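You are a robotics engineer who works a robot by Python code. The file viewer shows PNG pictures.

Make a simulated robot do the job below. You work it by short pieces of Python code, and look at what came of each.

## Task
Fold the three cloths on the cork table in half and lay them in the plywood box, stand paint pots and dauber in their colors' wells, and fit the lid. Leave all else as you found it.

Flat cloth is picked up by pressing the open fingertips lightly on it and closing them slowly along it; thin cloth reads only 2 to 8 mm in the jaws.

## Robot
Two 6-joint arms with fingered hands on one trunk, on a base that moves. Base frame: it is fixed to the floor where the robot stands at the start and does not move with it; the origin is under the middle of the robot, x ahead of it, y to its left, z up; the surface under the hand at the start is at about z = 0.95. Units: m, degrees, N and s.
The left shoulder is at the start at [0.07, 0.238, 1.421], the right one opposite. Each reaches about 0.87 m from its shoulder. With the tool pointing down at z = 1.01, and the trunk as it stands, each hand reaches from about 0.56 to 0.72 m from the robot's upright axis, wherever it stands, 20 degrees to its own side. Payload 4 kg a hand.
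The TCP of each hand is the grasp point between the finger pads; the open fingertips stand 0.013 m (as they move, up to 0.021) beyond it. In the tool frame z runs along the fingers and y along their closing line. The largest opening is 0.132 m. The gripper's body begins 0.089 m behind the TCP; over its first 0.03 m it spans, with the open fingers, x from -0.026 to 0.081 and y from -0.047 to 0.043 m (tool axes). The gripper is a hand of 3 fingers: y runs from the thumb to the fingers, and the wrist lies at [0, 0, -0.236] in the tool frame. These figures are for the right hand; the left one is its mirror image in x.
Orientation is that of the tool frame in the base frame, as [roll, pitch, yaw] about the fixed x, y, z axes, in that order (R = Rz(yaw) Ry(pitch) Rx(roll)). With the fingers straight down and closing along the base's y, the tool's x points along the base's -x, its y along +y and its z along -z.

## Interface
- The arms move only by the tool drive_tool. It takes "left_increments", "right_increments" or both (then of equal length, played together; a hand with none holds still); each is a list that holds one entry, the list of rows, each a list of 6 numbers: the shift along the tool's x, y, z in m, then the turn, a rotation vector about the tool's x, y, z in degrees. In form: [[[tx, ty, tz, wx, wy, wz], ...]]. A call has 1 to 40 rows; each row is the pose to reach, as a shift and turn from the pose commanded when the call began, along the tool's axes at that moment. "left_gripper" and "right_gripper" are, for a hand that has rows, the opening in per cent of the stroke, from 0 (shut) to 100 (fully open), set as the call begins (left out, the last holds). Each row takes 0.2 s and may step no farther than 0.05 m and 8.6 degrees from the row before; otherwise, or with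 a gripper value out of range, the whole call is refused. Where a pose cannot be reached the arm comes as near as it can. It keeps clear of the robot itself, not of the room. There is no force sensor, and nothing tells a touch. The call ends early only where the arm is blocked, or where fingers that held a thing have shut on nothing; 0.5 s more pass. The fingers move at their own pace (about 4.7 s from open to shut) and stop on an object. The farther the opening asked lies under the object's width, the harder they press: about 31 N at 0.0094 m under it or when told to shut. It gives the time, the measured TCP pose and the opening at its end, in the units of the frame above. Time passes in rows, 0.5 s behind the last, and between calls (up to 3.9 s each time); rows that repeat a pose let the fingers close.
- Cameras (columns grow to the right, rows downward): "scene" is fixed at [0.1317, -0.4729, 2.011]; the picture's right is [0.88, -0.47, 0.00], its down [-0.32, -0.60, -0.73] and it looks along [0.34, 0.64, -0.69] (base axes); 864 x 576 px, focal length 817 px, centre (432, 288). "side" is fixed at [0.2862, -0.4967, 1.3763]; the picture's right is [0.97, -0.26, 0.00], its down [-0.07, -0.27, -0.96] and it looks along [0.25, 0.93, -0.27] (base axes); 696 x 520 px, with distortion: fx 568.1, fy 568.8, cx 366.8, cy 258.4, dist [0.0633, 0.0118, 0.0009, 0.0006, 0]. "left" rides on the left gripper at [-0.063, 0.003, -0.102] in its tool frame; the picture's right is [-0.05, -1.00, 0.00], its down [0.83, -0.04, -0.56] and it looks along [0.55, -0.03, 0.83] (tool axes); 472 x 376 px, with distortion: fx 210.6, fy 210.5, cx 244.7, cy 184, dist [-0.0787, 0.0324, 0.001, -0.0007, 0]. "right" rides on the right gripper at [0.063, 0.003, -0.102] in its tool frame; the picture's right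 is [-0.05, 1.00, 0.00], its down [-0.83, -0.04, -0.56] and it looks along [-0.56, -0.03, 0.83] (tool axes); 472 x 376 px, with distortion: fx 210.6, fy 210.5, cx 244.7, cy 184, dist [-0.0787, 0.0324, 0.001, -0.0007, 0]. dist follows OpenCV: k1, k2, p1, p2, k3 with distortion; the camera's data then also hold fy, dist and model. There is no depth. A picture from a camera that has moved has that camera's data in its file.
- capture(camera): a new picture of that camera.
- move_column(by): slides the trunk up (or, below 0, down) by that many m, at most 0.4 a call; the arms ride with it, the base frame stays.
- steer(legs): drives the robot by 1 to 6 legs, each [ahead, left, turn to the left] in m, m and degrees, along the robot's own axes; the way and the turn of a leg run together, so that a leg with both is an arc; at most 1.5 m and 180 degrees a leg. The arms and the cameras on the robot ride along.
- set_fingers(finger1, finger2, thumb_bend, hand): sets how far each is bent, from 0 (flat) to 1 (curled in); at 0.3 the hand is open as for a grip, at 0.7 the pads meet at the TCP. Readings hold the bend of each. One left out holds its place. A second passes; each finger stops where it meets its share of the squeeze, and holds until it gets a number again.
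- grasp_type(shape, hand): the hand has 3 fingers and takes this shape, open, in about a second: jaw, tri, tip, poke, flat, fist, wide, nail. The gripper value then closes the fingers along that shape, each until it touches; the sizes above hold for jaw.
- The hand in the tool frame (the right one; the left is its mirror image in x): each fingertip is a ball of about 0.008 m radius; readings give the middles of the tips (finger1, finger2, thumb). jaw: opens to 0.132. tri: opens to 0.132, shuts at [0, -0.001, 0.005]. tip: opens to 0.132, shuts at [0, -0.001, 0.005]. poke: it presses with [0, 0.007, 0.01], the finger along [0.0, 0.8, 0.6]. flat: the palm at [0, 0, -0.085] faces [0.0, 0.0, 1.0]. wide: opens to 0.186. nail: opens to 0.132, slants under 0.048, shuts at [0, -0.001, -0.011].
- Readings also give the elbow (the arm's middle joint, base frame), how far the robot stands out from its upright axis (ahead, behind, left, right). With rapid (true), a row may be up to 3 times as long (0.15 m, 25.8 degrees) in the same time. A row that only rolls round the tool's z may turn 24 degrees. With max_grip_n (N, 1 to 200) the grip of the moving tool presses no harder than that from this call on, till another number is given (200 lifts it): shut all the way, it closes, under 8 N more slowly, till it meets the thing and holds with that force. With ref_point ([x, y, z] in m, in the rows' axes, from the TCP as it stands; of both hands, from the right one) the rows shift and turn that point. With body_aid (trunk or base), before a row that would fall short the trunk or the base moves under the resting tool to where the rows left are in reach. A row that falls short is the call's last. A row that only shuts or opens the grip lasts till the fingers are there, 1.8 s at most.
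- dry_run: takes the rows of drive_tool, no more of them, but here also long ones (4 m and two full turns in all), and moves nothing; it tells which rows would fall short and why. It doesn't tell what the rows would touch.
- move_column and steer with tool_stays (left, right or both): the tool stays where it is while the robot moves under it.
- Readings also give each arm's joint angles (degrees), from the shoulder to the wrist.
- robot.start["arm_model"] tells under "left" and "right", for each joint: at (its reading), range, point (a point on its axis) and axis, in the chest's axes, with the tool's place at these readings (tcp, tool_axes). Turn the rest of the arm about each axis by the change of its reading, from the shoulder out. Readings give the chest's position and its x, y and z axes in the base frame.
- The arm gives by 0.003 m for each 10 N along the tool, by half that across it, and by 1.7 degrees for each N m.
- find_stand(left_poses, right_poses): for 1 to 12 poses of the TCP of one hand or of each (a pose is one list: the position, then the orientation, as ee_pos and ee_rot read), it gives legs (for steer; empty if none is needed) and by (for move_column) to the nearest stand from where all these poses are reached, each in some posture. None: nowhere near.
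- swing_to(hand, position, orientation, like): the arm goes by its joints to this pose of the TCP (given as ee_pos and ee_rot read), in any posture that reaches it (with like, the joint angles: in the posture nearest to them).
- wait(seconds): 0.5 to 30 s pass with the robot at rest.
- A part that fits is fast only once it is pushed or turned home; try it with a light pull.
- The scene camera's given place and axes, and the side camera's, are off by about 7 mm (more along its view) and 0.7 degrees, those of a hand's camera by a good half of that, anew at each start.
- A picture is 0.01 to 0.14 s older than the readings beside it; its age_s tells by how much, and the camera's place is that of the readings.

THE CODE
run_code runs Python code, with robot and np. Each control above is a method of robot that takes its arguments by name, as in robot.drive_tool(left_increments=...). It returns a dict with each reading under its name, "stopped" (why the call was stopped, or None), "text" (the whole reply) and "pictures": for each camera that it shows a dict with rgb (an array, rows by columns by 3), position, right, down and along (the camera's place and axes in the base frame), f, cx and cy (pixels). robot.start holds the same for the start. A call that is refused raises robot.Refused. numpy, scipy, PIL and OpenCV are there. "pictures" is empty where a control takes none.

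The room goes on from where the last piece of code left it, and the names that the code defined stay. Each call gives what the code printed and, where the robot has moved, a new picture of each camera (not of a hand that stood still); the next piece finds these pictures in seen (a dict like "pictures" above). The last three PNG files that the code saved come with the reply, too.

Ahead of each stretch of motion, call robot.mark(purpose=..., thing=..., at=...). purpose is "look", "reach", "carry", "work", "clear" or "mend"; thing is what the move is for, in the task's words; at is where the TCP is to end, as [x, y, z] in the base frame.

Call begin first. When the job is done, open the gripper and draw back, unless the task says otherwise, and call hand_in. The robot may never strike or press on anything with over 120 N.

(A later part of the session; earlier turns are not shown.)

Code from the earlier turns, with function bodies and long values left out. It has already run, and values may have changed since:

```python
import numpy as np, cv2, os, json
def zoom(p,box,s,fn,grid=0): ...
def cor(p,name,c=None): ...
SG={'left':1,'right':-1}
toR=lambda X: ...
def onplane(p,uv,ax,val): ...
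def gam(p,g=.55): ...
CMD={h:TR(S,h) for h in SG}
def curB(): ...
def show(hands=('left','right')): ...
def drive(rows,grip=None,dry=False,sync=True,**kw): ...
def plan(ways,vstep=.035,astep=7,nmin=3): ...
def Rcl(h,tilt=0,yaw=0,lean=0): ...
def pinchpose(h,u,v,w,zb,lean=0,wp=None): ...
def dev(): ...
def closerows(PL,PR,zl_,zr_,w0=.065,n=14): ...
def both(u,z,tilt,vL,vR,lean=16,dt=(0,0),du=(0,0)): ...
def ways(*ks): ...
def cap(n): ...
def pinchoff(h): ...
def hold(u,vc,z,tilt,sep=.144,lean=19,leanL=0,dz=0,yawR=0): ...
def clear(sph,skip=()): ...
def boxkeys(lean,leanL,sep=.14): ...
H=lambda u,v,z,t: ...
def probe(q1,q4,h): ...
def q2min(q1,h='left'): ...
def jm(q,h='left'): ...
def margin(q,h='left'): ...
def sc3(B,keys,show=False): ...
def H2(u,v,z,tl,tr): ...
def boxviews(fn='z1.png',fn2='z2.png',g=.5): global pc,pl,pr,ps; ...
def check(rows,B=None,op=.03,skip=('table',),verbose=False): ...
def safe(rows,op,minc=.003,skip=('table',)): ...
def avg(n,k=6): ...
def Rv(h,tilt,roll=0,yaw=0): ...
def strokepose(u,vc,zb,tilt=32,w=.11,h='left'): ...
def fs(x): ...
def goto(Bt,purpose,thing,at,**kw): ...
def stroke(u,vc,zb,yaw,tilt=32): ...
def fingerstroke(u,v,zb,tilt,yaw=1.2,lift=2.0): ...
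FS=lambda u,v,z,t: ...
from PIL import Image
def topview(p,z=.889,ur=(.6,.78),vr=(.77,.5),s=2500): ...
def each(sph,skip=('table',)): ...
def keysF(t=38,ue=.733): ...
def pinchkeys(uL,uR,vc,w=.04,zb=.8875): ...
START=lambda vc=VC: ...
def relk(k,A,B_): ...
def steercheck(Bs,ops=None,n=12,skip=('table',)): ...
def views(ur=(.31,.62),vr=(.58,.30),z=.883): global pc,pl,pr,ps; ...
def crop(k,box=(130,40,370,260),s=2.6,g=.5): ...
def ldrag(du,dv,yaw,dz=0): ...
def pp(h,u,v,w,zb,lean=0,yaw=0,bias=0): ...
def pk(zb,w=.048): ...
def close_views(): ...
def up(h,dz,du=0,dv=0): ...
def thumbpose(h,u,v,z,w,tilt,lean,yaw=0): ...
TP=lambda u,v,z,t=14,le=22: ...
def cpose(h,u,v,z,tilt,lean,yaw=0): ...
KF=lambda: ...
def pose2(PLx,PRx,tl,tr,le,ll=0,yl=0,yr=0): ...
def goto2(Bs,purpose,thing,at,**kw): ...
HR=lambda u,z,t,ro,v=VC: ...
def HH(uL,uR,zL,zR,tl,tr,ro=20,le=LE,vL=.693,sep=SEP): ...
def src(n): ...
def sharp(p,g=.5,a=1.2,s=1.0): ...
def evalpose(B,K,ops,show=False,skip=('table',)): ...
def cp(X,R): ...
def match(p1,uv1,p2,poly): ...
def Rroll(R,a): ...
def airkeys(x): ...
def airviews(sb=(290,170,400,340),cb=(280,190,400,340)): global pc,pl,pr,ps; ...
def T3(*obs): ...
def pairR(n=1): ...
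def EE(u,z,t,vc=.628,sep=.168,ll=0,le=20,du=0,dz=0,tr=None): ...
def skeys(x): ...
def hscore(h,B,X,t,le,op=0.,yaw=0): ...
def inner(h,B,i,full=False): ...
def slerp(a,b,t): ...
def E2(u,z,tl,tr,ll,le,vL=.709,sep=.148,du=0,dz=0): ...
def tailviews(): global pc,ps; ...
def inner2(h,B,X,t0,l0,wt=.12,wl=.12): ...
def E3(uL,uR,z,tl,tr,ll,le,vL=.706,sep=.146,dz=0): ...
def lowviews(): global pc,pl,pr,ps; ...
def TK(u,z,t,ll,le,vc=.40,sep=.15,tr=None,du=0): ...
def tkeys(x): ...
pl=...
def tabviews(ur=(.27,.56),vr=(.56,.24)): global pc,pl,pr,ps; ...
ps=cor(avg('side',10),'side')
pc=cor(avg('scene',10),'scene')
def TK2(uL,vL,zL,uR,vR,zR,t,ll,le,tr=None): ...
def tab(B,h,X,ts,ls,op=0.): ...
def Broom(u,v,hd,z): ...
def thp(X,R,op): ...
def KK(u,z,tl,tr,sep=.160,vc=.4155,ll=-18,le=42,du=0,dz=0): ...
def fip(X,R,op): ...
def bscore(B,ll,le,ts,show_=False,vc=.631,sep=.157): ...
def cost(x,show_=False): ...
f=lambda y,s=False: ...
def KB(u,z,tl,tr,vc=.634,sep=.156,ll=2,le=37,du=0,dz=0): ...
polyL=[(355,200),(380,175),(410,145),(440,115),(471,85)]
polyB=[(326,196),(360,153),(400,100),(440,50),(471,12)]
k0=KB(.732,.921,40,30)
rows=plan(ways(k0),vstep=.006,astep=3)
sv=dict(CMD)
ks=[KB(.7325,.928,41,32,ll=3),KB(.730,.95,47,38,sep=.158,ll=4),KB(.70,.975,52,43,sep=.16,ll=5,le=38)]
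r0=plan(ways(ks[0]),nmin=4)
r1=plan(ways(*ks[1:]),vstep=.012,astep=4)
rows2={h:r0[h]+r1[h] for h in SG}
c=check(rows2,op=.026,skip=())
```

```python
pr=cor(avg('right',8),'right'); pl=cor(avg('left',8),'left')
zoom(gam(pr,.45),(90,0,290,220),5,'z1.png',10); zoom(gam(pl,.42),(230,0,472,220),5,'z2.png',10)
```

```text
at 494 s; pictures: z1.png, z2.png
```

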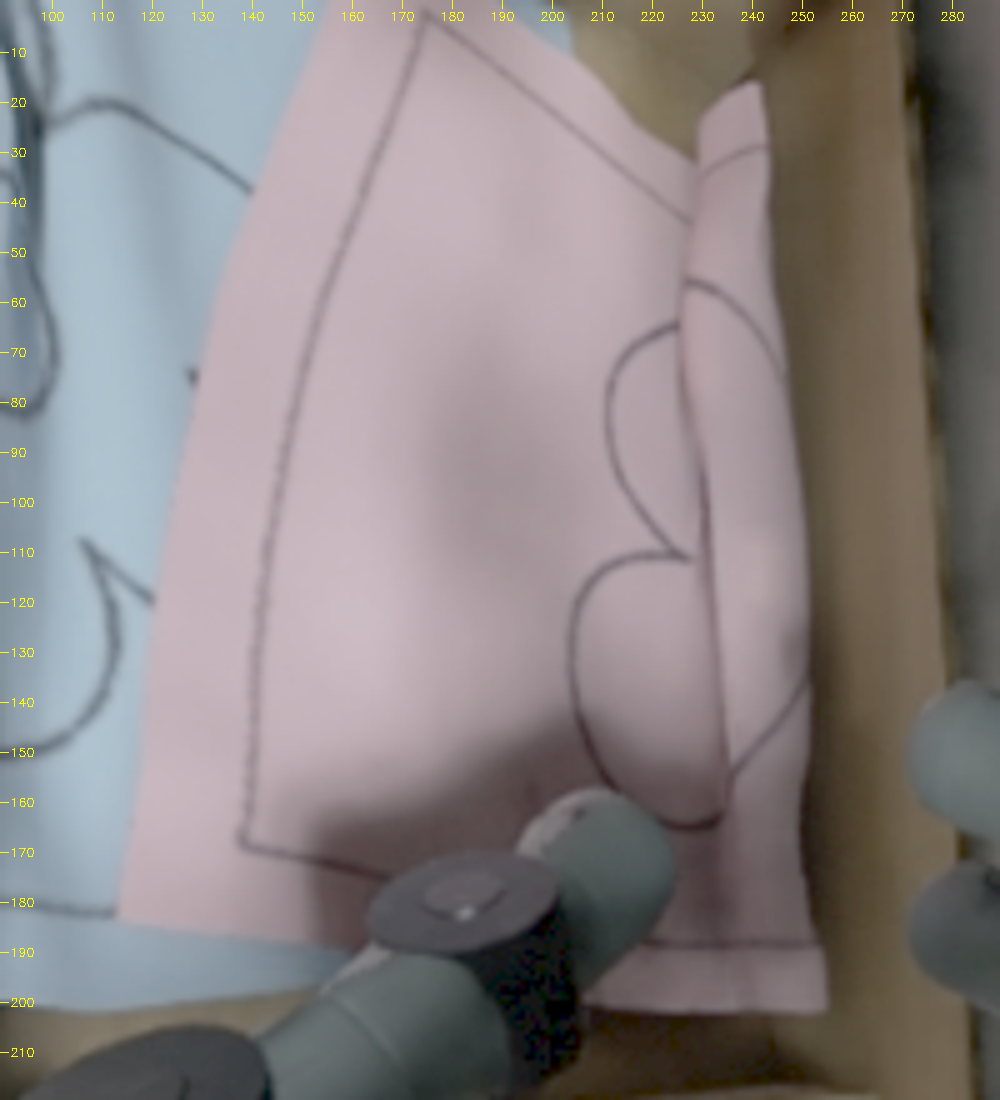

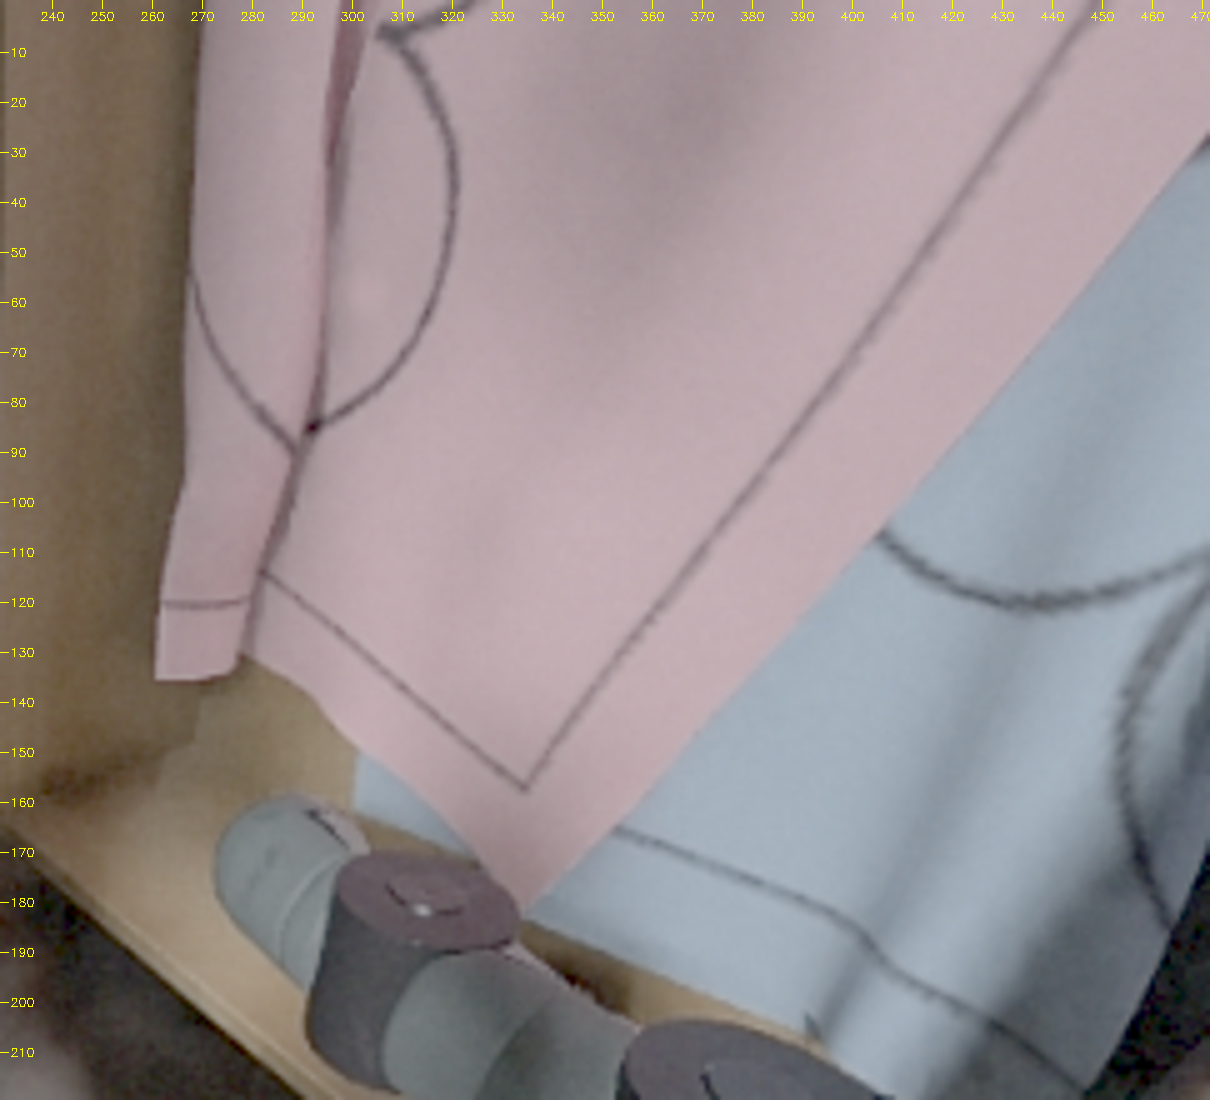

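```python
for n,a,b in [('L border corner',(174.5,1.5),(334.7,157.3)),('notch',(227.5,111.3),(305,6)),('L fold end',(241,16),(260.5,135.5)),('L fold border',(243,28.5),(262,120)),('L roll near',(229.5,25),(276,134)),('heart-roll',(227,56),(288.5,90)),('heart-top',(226,65),(291.5,85.5)),('side border end',(228,44),(282,113.5))]:
    print(n,T3((pr,a),(pl,b)))
for n,uv in [('R corner',(112.5,183.5)),('R border',(138,168.5)),('R fold end',(255,201.5)),('R fold border',(252,188.5))]: print(n,onplane(pr,uv,2,.896).round(4))
print(T3((pr,(255,201.5)),(pc,(437,288.5))))
```

```text
L border corner (array([0.6879, 0.725 , 0.8947]), np.float64(0.1))
notch (array([0.7476, 0.6313, 0.8921]), np.float64(0.0))
L fold end (array([0.7488, 0.7263, 0.9197]), np.float64(0.1))
L fold border (array([0.7499, 0.7121, 0.9198]), np.float64(0.6))
L roll near (array([0.748 , 0.729 , 0.9007]), np.float64(0.1))
heart-roll (array([0.7404, 0.6863, 0.9035]), np.float64(0.6))
heart-top (array([0.7478, 0.6856, 0.8916]), np.float64(0.4))
side border end (array([0.7499, 0.7105, 0.8946]), np.float64(0.2))
R corner [0.6406 0.5518 0.896 ]
R border [0.6578 0.5635 0.896 ]
R fold end [0.7781 0.5336 0.896 ]
R fold border [0.7744 0.5481 0.896 ]
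(array([0.7352, 0.5299, 0.9204]), np.float64(16.0))
at 494 s; pictures: none, as the robot has not moved
```

```python
zoom(sharp(ps,.5,.9),(390,280,450,330),16,'z1.png',5)
polyR=[(241,16),(243.5,40),(247,80),(250.5,110),(251,135),(250,160),(252,188),(255,201.5)]
for uv in [(406,288.5),(412,294),(420,300),(427,305.5),(432,311),(437,315),(441.5,317.5)]: print(uv,match(ps,uv,pr,polyR))
```

```text
(406, 288.5) (np.float64(0.0), array([0.7502, 0.7241, 0.9185]), array([241.,  19.]))
(412, 294) (np.float64(0.0), array([0.7646, 0.7197, 0.9042]), array([243.,  38.]))
(420, 300) (np.float64(0.0), array([0.7653, 0.6702, 0.9059]), array([247.,  77.]))
(427, 305.5) (np.float64(0.0), array([0.7734, 0.6463, 0.8999]), array([250., 102.]))
(432, 311) (np.float64(0.0), array([0.7938, 0.662 , 0.8779]), array([249., 101.]))
(437, 315) (np.float64(0.0), array([0.7899, 0.6246, 0.8824]), array([251., 127.]))
(441.5, 317.5) (np.float64(0.0), array([0.7612, 0.5391, 0.9126]), array([254., 196.]))
at 494 s; pictures: z1.png
```

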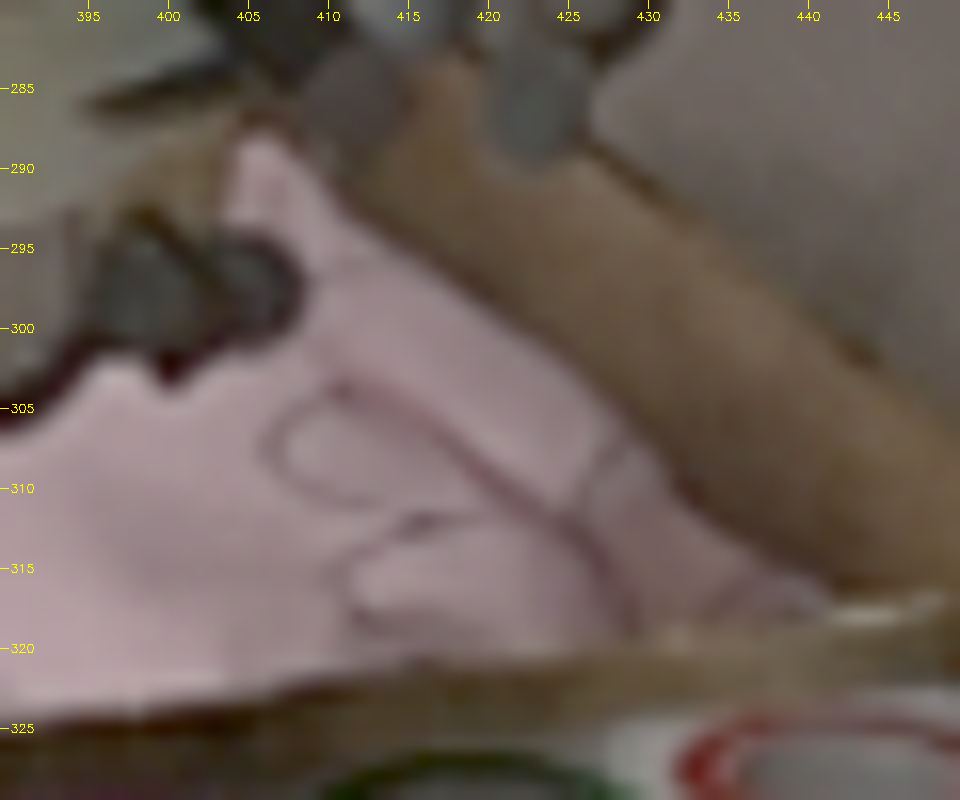

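```python
BW=np.array([-.402,.403,2.6,1.1143])
k=KB(.668,.998,54,42,sep=.165,ll=4,le=40)
rows=plan(ways(k),vstep=.014,astep=4)
kw=relk(k,curB(),BW); print({h:toR(kw[h][0]).round(3) for h in SG})
tab(BW,'left',[.446,.575,.89],[35,40,45,50],[-25,-20,-15,-10,-5])
tab(BW,'left',[.408,.415,.89],[35,40,45,50],[-40,-35,-30,-25,-20])
if safe(rows,.027,skip=()):
    robot.mark(purpose='clear',thing='pink cloth',at=[float(v) for v in rows['left'][-1][0]])
    r=drive(rows,grip={'left':.004,'right':.045},sync=False)
    if steercheck([BW],skip=())>.008:
        r=goto(BW,'reach','white cloth',kw['left'][0]); show(); print(curB())
        pc=cor(avg('scene',6),'scene'); ps=cor(avg('side',6),'side')
        Image.fromarray(topview(sharp(pc,.6,.7),z=.885,ur=(.28,.80),vr=(.80,.34),s=2200)).save('z1.png')
        zoom(sharp(ps,.5,.9),(335,265,455,335),12,'z2.png',10)
```

```text
{'left': array([0.392, 0.576, 1.001]), 'right': array([0.356, 0.413, 1.001])}
left [0.446, 0.575, 0.89]
       [-25, -20, -15, -10, -5]
   35 [-1.0, 4.0, 6.0, 7.0, 7.0]
   40 [9.0, 11.0, 12.0, 13.0, 13.0]
   45 [9.0, 15.0, 16.0, 17.0, 17.0]
   50 [12.0, 18.0, 19.0, 20.0, 20.0]
left [0.408, 0.415, 0.89]
       [-40, -35, -30, -25, -20]
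   35 [7.0, 9.0, 11.0, 12.0, 12.0]
   40 [11.0, 14.0, 15.0, 16.0, 11.0]
   45 [15.0, 17.0, 18.0, 12.0, 5.0]
   50 [17.0, 19.0, 15.0, 8.0, 0.0]
  rows 5 {'left': [(0.0209, 'bfront', 'finger', 0), (11.3, 2, array([ 53.,  -8.,  77.,  -2., -78.,  -7.]))], 'right': [(0.0128, 'table', 'elbow', 4), (6.2, 4, array([ 52., -15.,  79.,  15., -82.,  10.]))]} between (0.0686, 'cam', 'cam', 0)
  steer {'left': (0.0285, 'handle', 'elbow', np.float64(0.0)), 'right': (0.0135, 'table', 'elbow', np.float64(0.0))}
leg [-0.3220985536275746, 0.06893939248758368, -13.047101956917015]
t 497.7 stopped None base [-0.4142, 0.4027, 2.3] chest [-0.4096  0.403   2.0976  1.1143]
  left room [0.3857 0.57   1.0018] z-axis [ 0.803 -0.12  -0.584] y-axis [ 0.569 -0.142  0.81 ] open 0.0047 q [ 52.4  -8.1  81.4  -1.4 -79.7  -8.1] tips [[-0.0122, 0.0096, 0.0051], [0.0125, 0.01, 0.0051], [-0.0001, -0.0111, 0.0039]]
  right room [0.348  0.4063 1.0019] z-axis [ 0.651  0.505 -0.566] y-axis [ 0.719 -0.175  0.672] open 0.0458 q [ 52.4 -15.3  79.   15.4 -82.3  10.2] tips [[0.012, 0.0304, 0.0051], [-0.0121, 0.0295, 0.0051], [0.0004, -0.0312, 0.0044]]
[-0.4096  0.403   2.0976  1.1143]
at 498 s; pictures: scene, right, left, side, z1.png, z2.png
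```

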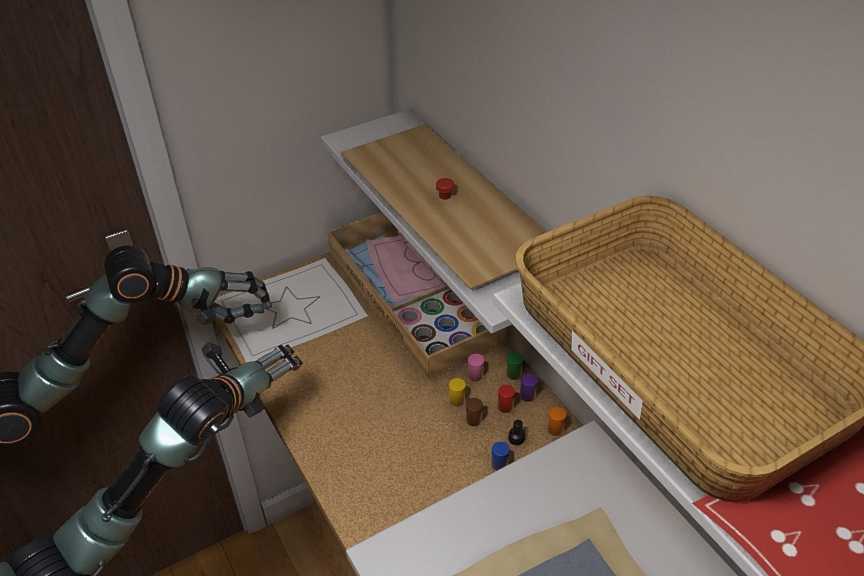

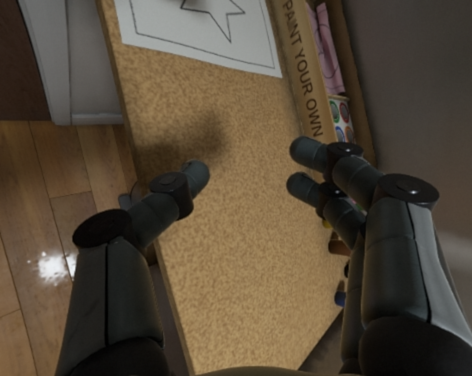

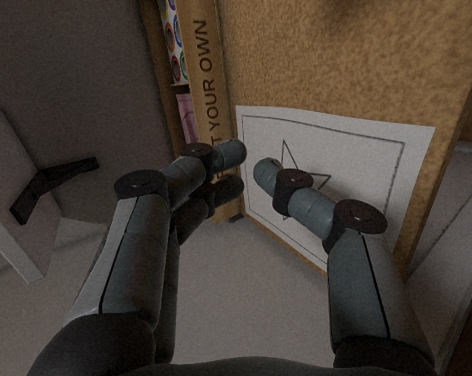

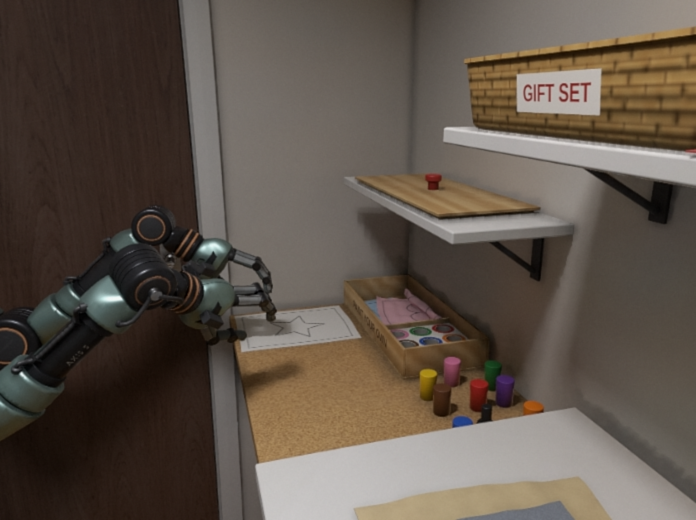

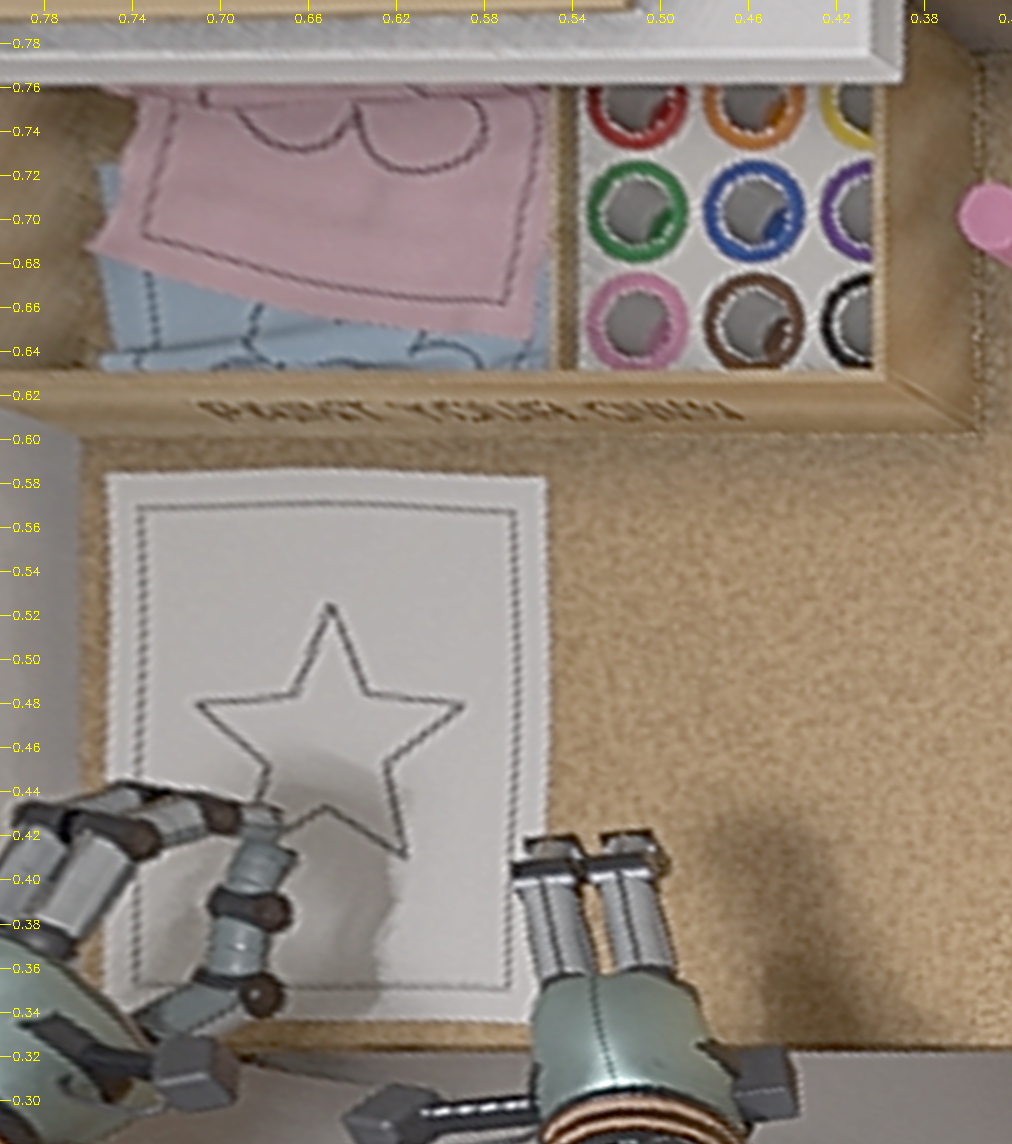

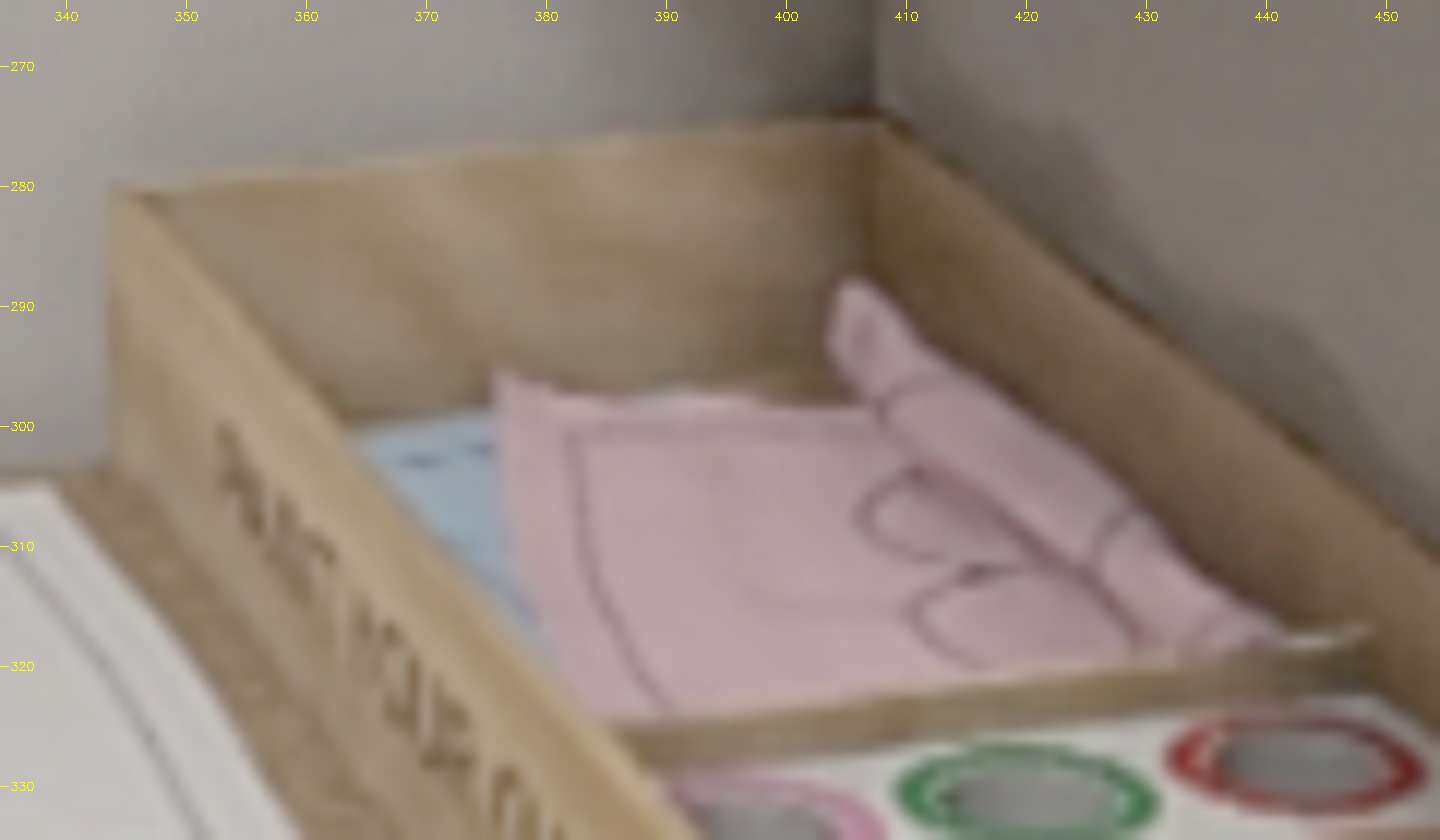

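```python
opL=.0047
def lt(u,v,z,t,le): return thp([u,v,z],Rcl('left',t,0,le),opL)
A=np.array([.441,.571]); Bd=A+np.array([-.0385,-.160])
rA=plan({'left':[lt(.425,.571,.935,44,-13),lt(A[0],A[1],.895,38,-15)],'right':[cp([.30,.395,.97],Rcl('right',44,0,42)),cp([.275,.39,.925],Rcl('right',44,0,43))]},vstep=.022,astep=5)
L=rA['left']+[lt(A[0],A[1],.8905,38,-15),lt(A[0],A[1],.8877,38,-15)]
n=15
for i in range(n):
    s=(i+1)/n; s=s*s*(3-2*s)*.6+s*.4; X=A+(Bd-A)*s
    L.append(lt(X[0],X[1],.8877,38,-15-10*s))
L+=[lt(Bd[0],Bd[1],.8877,38,-25),lt(Bd[0],Bd[1],.894,38,-25),lt(Bd[0]-.003,Bd[1]+.004,.908,38,-25)]
rows={'left':L,'right':rA['right']+[rA['right'][-1]]*(len(L)-len(rA['right']))}
print(len(L)); check(rows,op=.045,skip=('table',)); check({'left':L},op=opL,skip=())
ok=safe(rows,.02); print(ok)
```

```text
29
  rows 29 {'left': [(0.047, 'handle', 'fore', 10), (7.8, 25, array([ 65., -14.,  40.,  13., -66.,   1.]))], 'right': [(0.1745, 'white', 'wrist', 8), (6.5, 0, array([ 52., -15.,  80.,  17., -83.,   9.]))]} between (0.0234, 'cam', 'finger', 25)
  rows 29 {'left': [(-0.0032, 'table', 'tip', 10), (7.8, 25, array([ 65., -14.,  40.,  13., -66.,   1.]))]} between (-0.013, 'cam', 'tip', 23)
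  rows 29 {'left': [(0.047, 'handle', 'fore', 10), (7.8, 25, array([ 65., -14.,  40.,  13., -66.,   1.]))], 'right': [(0.1745, 'white', 'wrist', 8), (6.5, 0, array([ 52., -15.,  80.,  17., -83.,   9.]))]} between (0.032, 'cam', 'finger', 25)
True
at 498 s; pictures: scene, side
```

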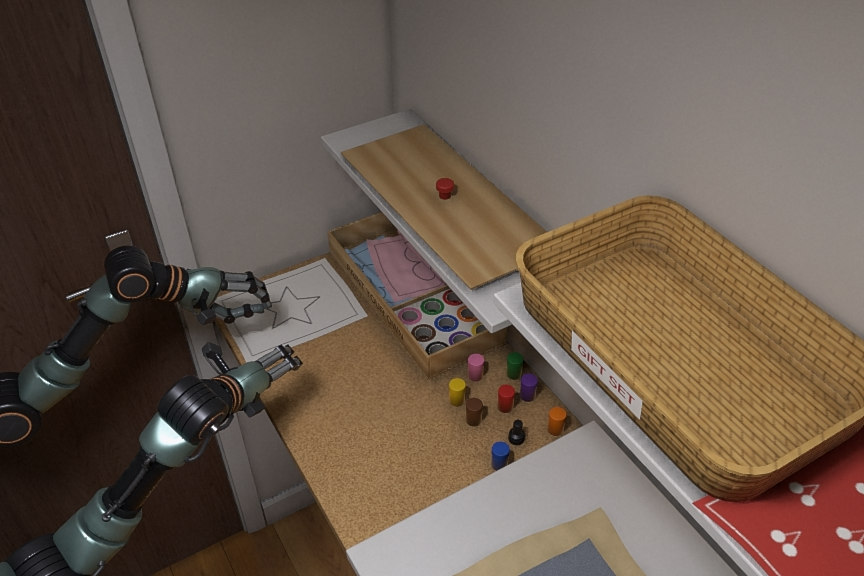

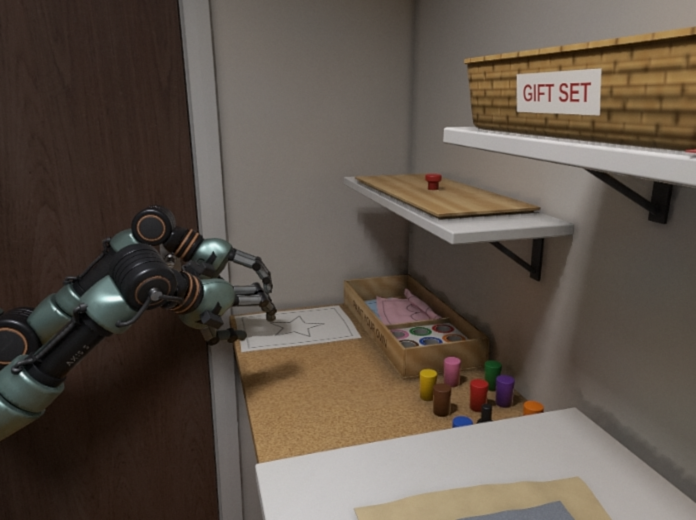

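```python
rows={h:rows[h][:-3] for h in rows}
robot.mark(purpose='work',thing='white cloth',at=[float(v) for v in rows['left'][-1][0]])
r=drive(rows,sync=False); show(); dev(); tabviews(ur=(.27,.58),vr=(.66,.33))
```

```text
t 503.9 stopped None base [-0.4144, 0.4028, 2.3] chest [-0.41    0.403   2.0976  1.1143]
  left room [0.4104 0.4141 0.9   ] z-axis [ 0.562 -0.419 -0.713] y-axis [ 0.785 -0.003  0.62 ] open 0.0044 q [ 65.3 -14.   40.2  13.1 -65.6   1. ] tips [[-0.0122, 0.0096, 0.0051], [0.0125, 0.01, 0.0051], [-0.0001, -0.0111, 0.0039]]
  right room [0.2735 0.386  0.9263] z-axis [ 0.509  0.681 -0.527] y-axis [ 0.72  -0.001  0.694] open 0.0458 q [ 36.5  -7.8  92.4  35.5 -86.5  -3.9] tips [[0.012, 0.0304, 0.0051], [-0.0121, 0.0295, 0.0051], [0.0004, -0.0312, 0.0044]]
   left meas-cmd mm [1.2 1.4 2.5] deg [ 0.3 -0.3 -0. ] tips [[0.4176, 0.4008, 0.9063], [0.4244, 0.4233, 0.8985], [0.4039, 0.4124, 0.8904]]
   right meas-cmd mm [ 0.8 -0.9 -1.1] deg [-0.   0.1 -0.1] tips [[0.2923, 0.3982, 0.9506], [0.303, 0.3806, 0.9381], [0.2531, 0.3893, 0.9025]]
at 504 s; pictures: scene, right, left, side, z1.png, z2.png
```

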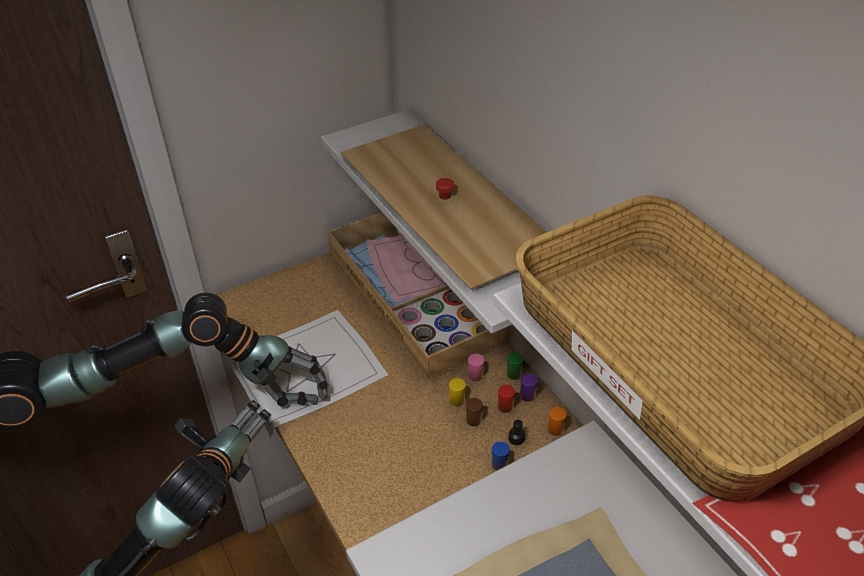

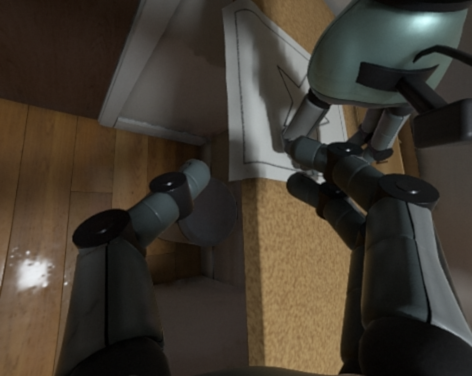

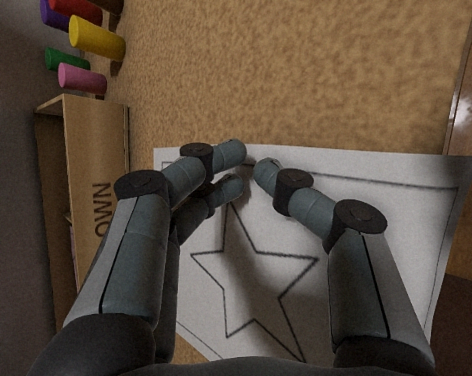

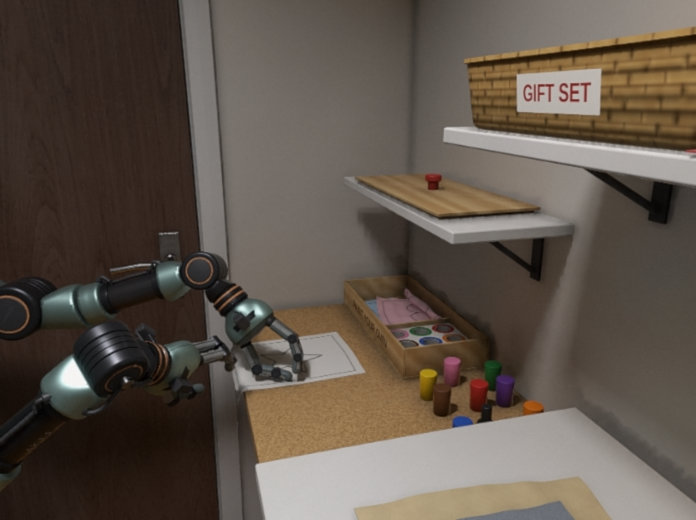

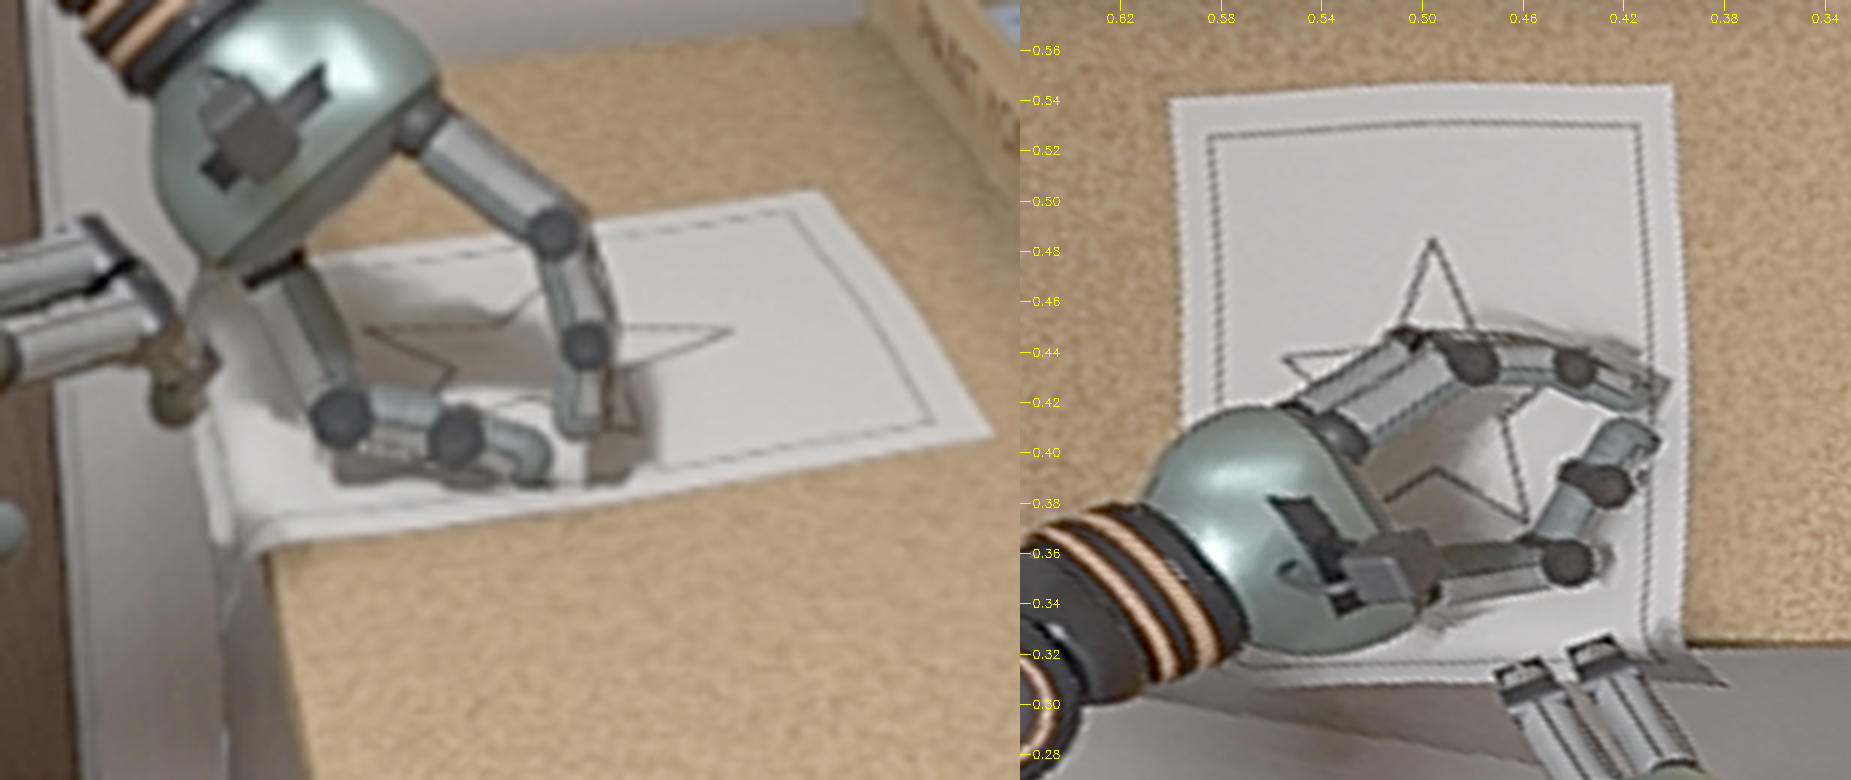

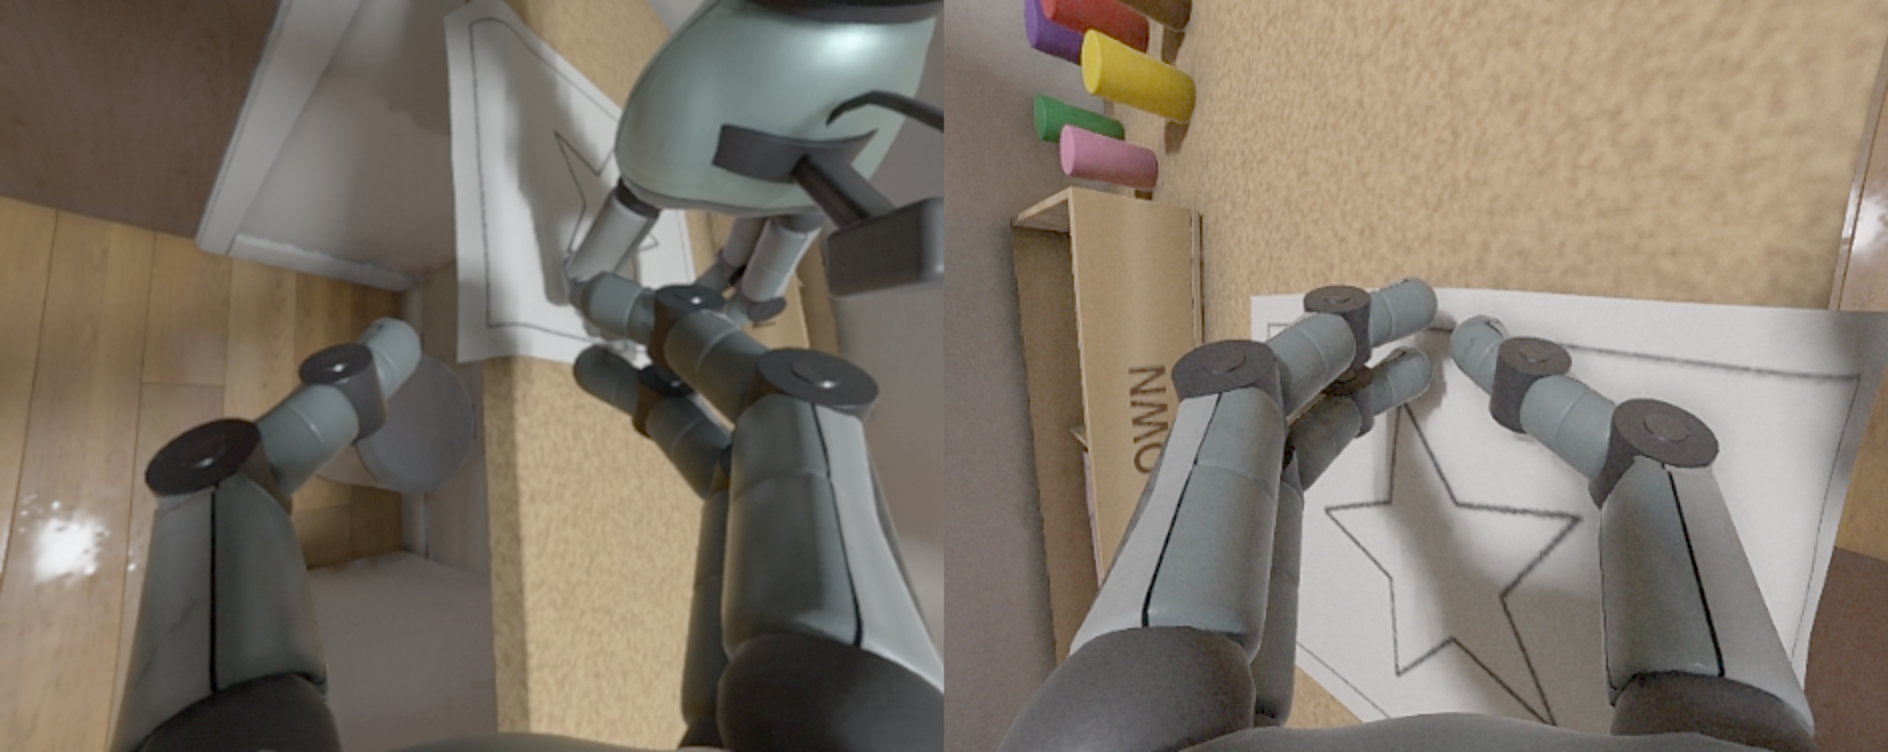

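```python
zoom(sharp(ps,.7,.7),(220,330,270,410),11,'z1.png',5)
zoom(sharp(pc,.7,.7),(220,345,300,440),9,'z2.png',5)
a=np.array(Image.open('z1.png')); b=np.array(Image.open('z2.png')); hh=min(len(a),len(b)); Image.fromarray(np.hstack([a[:hh],b[:hh]])).save('z1.png')
zoom(gam(pr,.55),(190,0,290,200),5,'z2.png',10)
```

```text
at 504 s; pictures: z1.png, z2.png
```

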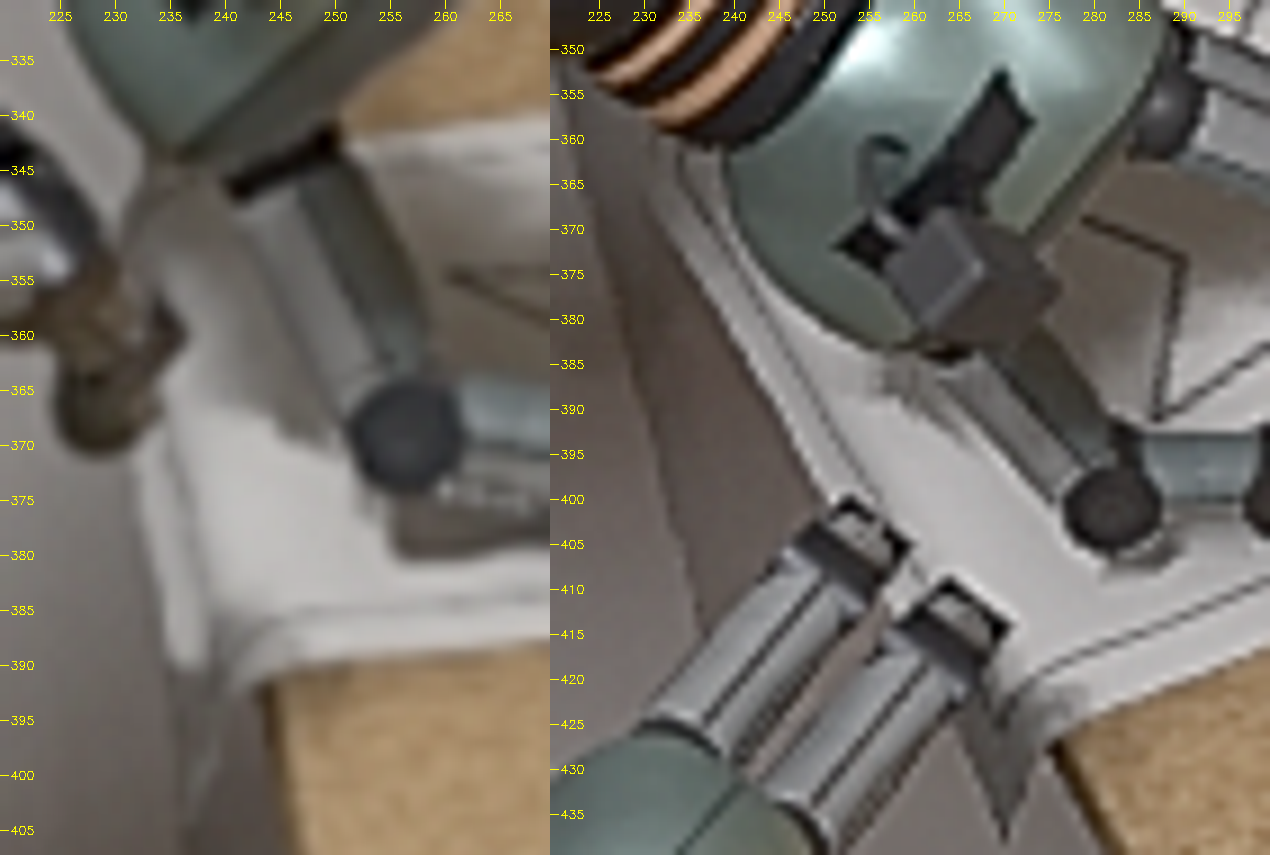

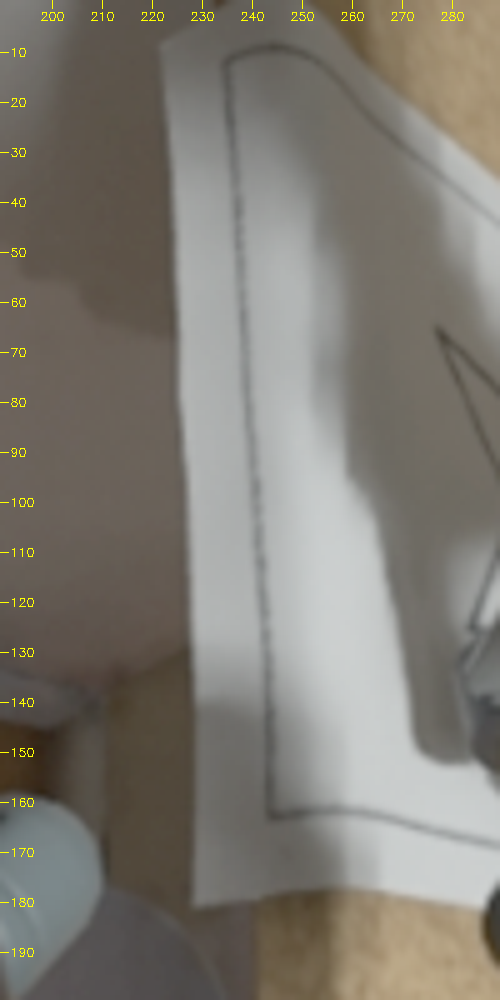

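```python
print('R corner',T3((pr,(228.2,181)),(pc,(270,438.5))),T3((pr,(228.2,181)),(ps,(236.3,406))))
print('L border',T3((pr,(234.5,12)),(pc,(234,363))))
polyR=[(221.5,8),(224,40),(225.5,75),(227.5,110),(228.5,140),(228.2,181)]
for uv in [(230.5,366),(233,372),(238,381),(243,390),(249,400)]: print(uv,match(pc,uv,pr,polyR))
for uv in [(231.8,371),(233,380),(234.5,389),(235.5,398)]: print('s',uv,match(ps,uv,pr,polyR))
print(onplane(pr,(221.5,8),1,.594))
```

```text
R corner (array([0.3108, 0.3962, 0.8587]), np.float64(0.2)) (array([0.3115, 0.3963, 0.8575]), np.float64(0.1))
L border (array([0.318 , 0.5841, 0.8688]), np.float64(0.4))
(230.5, 366) (np.float64(0.1), array([0.3127, 0.5949, 0.8525]), array([222.,  12.]))
(233, 372) (np.float64(0.1), array([0.3108, 0.575 , 0.8562]), array([223.,  23.]))
(238, 381) (np.float64(0.1), array([0.3105, 0.5478, 0.8583]), array([224.,  42.]))
(243, 390) (np.float64(0.4), array([0.3105, 0.5219, 0.8589]), array([225.,  63.]))
(249, 400) (np.float64(0.0), array([0.3113, 0.4949, 0.8587]), array([226.,  86.]))
s (231.8, 371) (np.float64(0.0), array([0.3144, 0.5381, 0.8535]), array([225.,  54.]))
s (233, 380) (np.float64(0.0), array([0.3136, 0.4961, 0.8557]), array([226.,  87.]))
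s (234.5, 389) (np.float64(0.0), array([0.3134, 0.4579, 0.8571]), array([228., 120.]))
s (235.5, 398) (np.float64(0.0), array([0.3125, 0.4239, 0.8576]), array([228., 153.]))
[0.309  0.594  0.8572]
at 504 s; pictures: none, as the robot has not moved
```

```python
RL=Rcl('left',68,0,-18); RRt=Rcl('right',60,0,42); op=.05
vL,vR=.578,.414
pathL=[(.282,.860),(.304,.8385),(.318,.8435),(.3145,.848),(.308,.854),(.302,.8615)]
pathR=[(.283,.858),(.304,.842),(.3175,.847),(.314,.8515),(.308,.8565),(.3025,.863)]
W={'left':[thp([u,vL,z],RL,op) for u,z in pathL],'right':[thp([u,vR,z],RRt,op) for u,z in pathR]}
up1=[lt(Bd[0],Bd[1],.897,38,-25),lt(Bd[0]-.002,Bd[1]+.004,.915,38,-25)]
sv=dict(CMD); CMD['left']=up1[-1]
rl=plan({'left':[cp([.365,.49,.955],Rcl('left',46,0,-22)),cp([.30,.57,.935],Rcl('left',58,0,-19)),W['left'][0],W['left'][1]]},vstep=.026,astep=5)['left']
CMD.update(sv)
L=up1+rl
rr=plan({'right':[W['right'][0],W['right'][1]]},nmin=len(L)-4,vstep=.05,astep=8)['right']
Rr=[CMD['right']]*(len(L)-len(rr))+rr
tail=lambda h:[((W[h][1][0]+W[h][2][0])/2-np.array([0,0,.001]),W[h][2][1]),W[h][2],W[h][2]]+W[h][3:]
rows={'left':L+tail('left'),'right':Rr+tail('right')}
for p,R in rows['left']: print(toR(p+R@np.array([0,-.034,.004])).round(3),end=' ')
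check({h:rows[h][4:] for h in rows},op=op,skip=())
ok=safe(rows,op); print(ok)
```

```text
[0.385 0.411 0.883] [0.383 0.415 0.901] [0.381 0.419 0.904] [0.376 0.429 0.91 ] [0.368 0.445 0.92 ] [0.357 0.464 0.927] [0.345 0.484 0.931] [0.332 0.503 0.93 ] [0.318 0.521 0.927] [0.304 0.539 0.922] [0.291 0.557 0.916] [0.281 0.571 0.905] [0.281 0.575 0.889] [0.282 0.577 0.867] [0.289 0.578 0.849] [0.3   0.578 0.841] [0.304 0.578 0.838] [0.311 0.578 0.84 ] [0.318 0.578 0.844] [0.318 0.578 0.844] [0.314 0.578 0.848] [0.308 0.578 0.854] [0.302 0.578 0.862]   rows 19 {'left': [(0.0023, 'table', 'tip', 16), (8.1, 0, array([ 59., -13.,  59.,  12., -77.,   2.]))], 'right': [(0.0005, 'table', 'tip', 16), (2.3, 8, array([ 29., -12.,  91.,  34., -69., -21.]))]} between (0.0513, 'cam', 'finger', 0)
  rows 23 {'left': [(0.0293, 'handle', 'wrist', 12), (8.0, 0, array([ 66., -14.,  41.,  13., -67.,   2.]))], 'right': [(0.1576, 'white', 'wrist', 18), (2.3, 12, array([ 29., -12.,  91.,  34., -69., -21.]))]} between (0.026, 'cam', 'finger', 0)
True
at 504 s; pictures: scene, side
```

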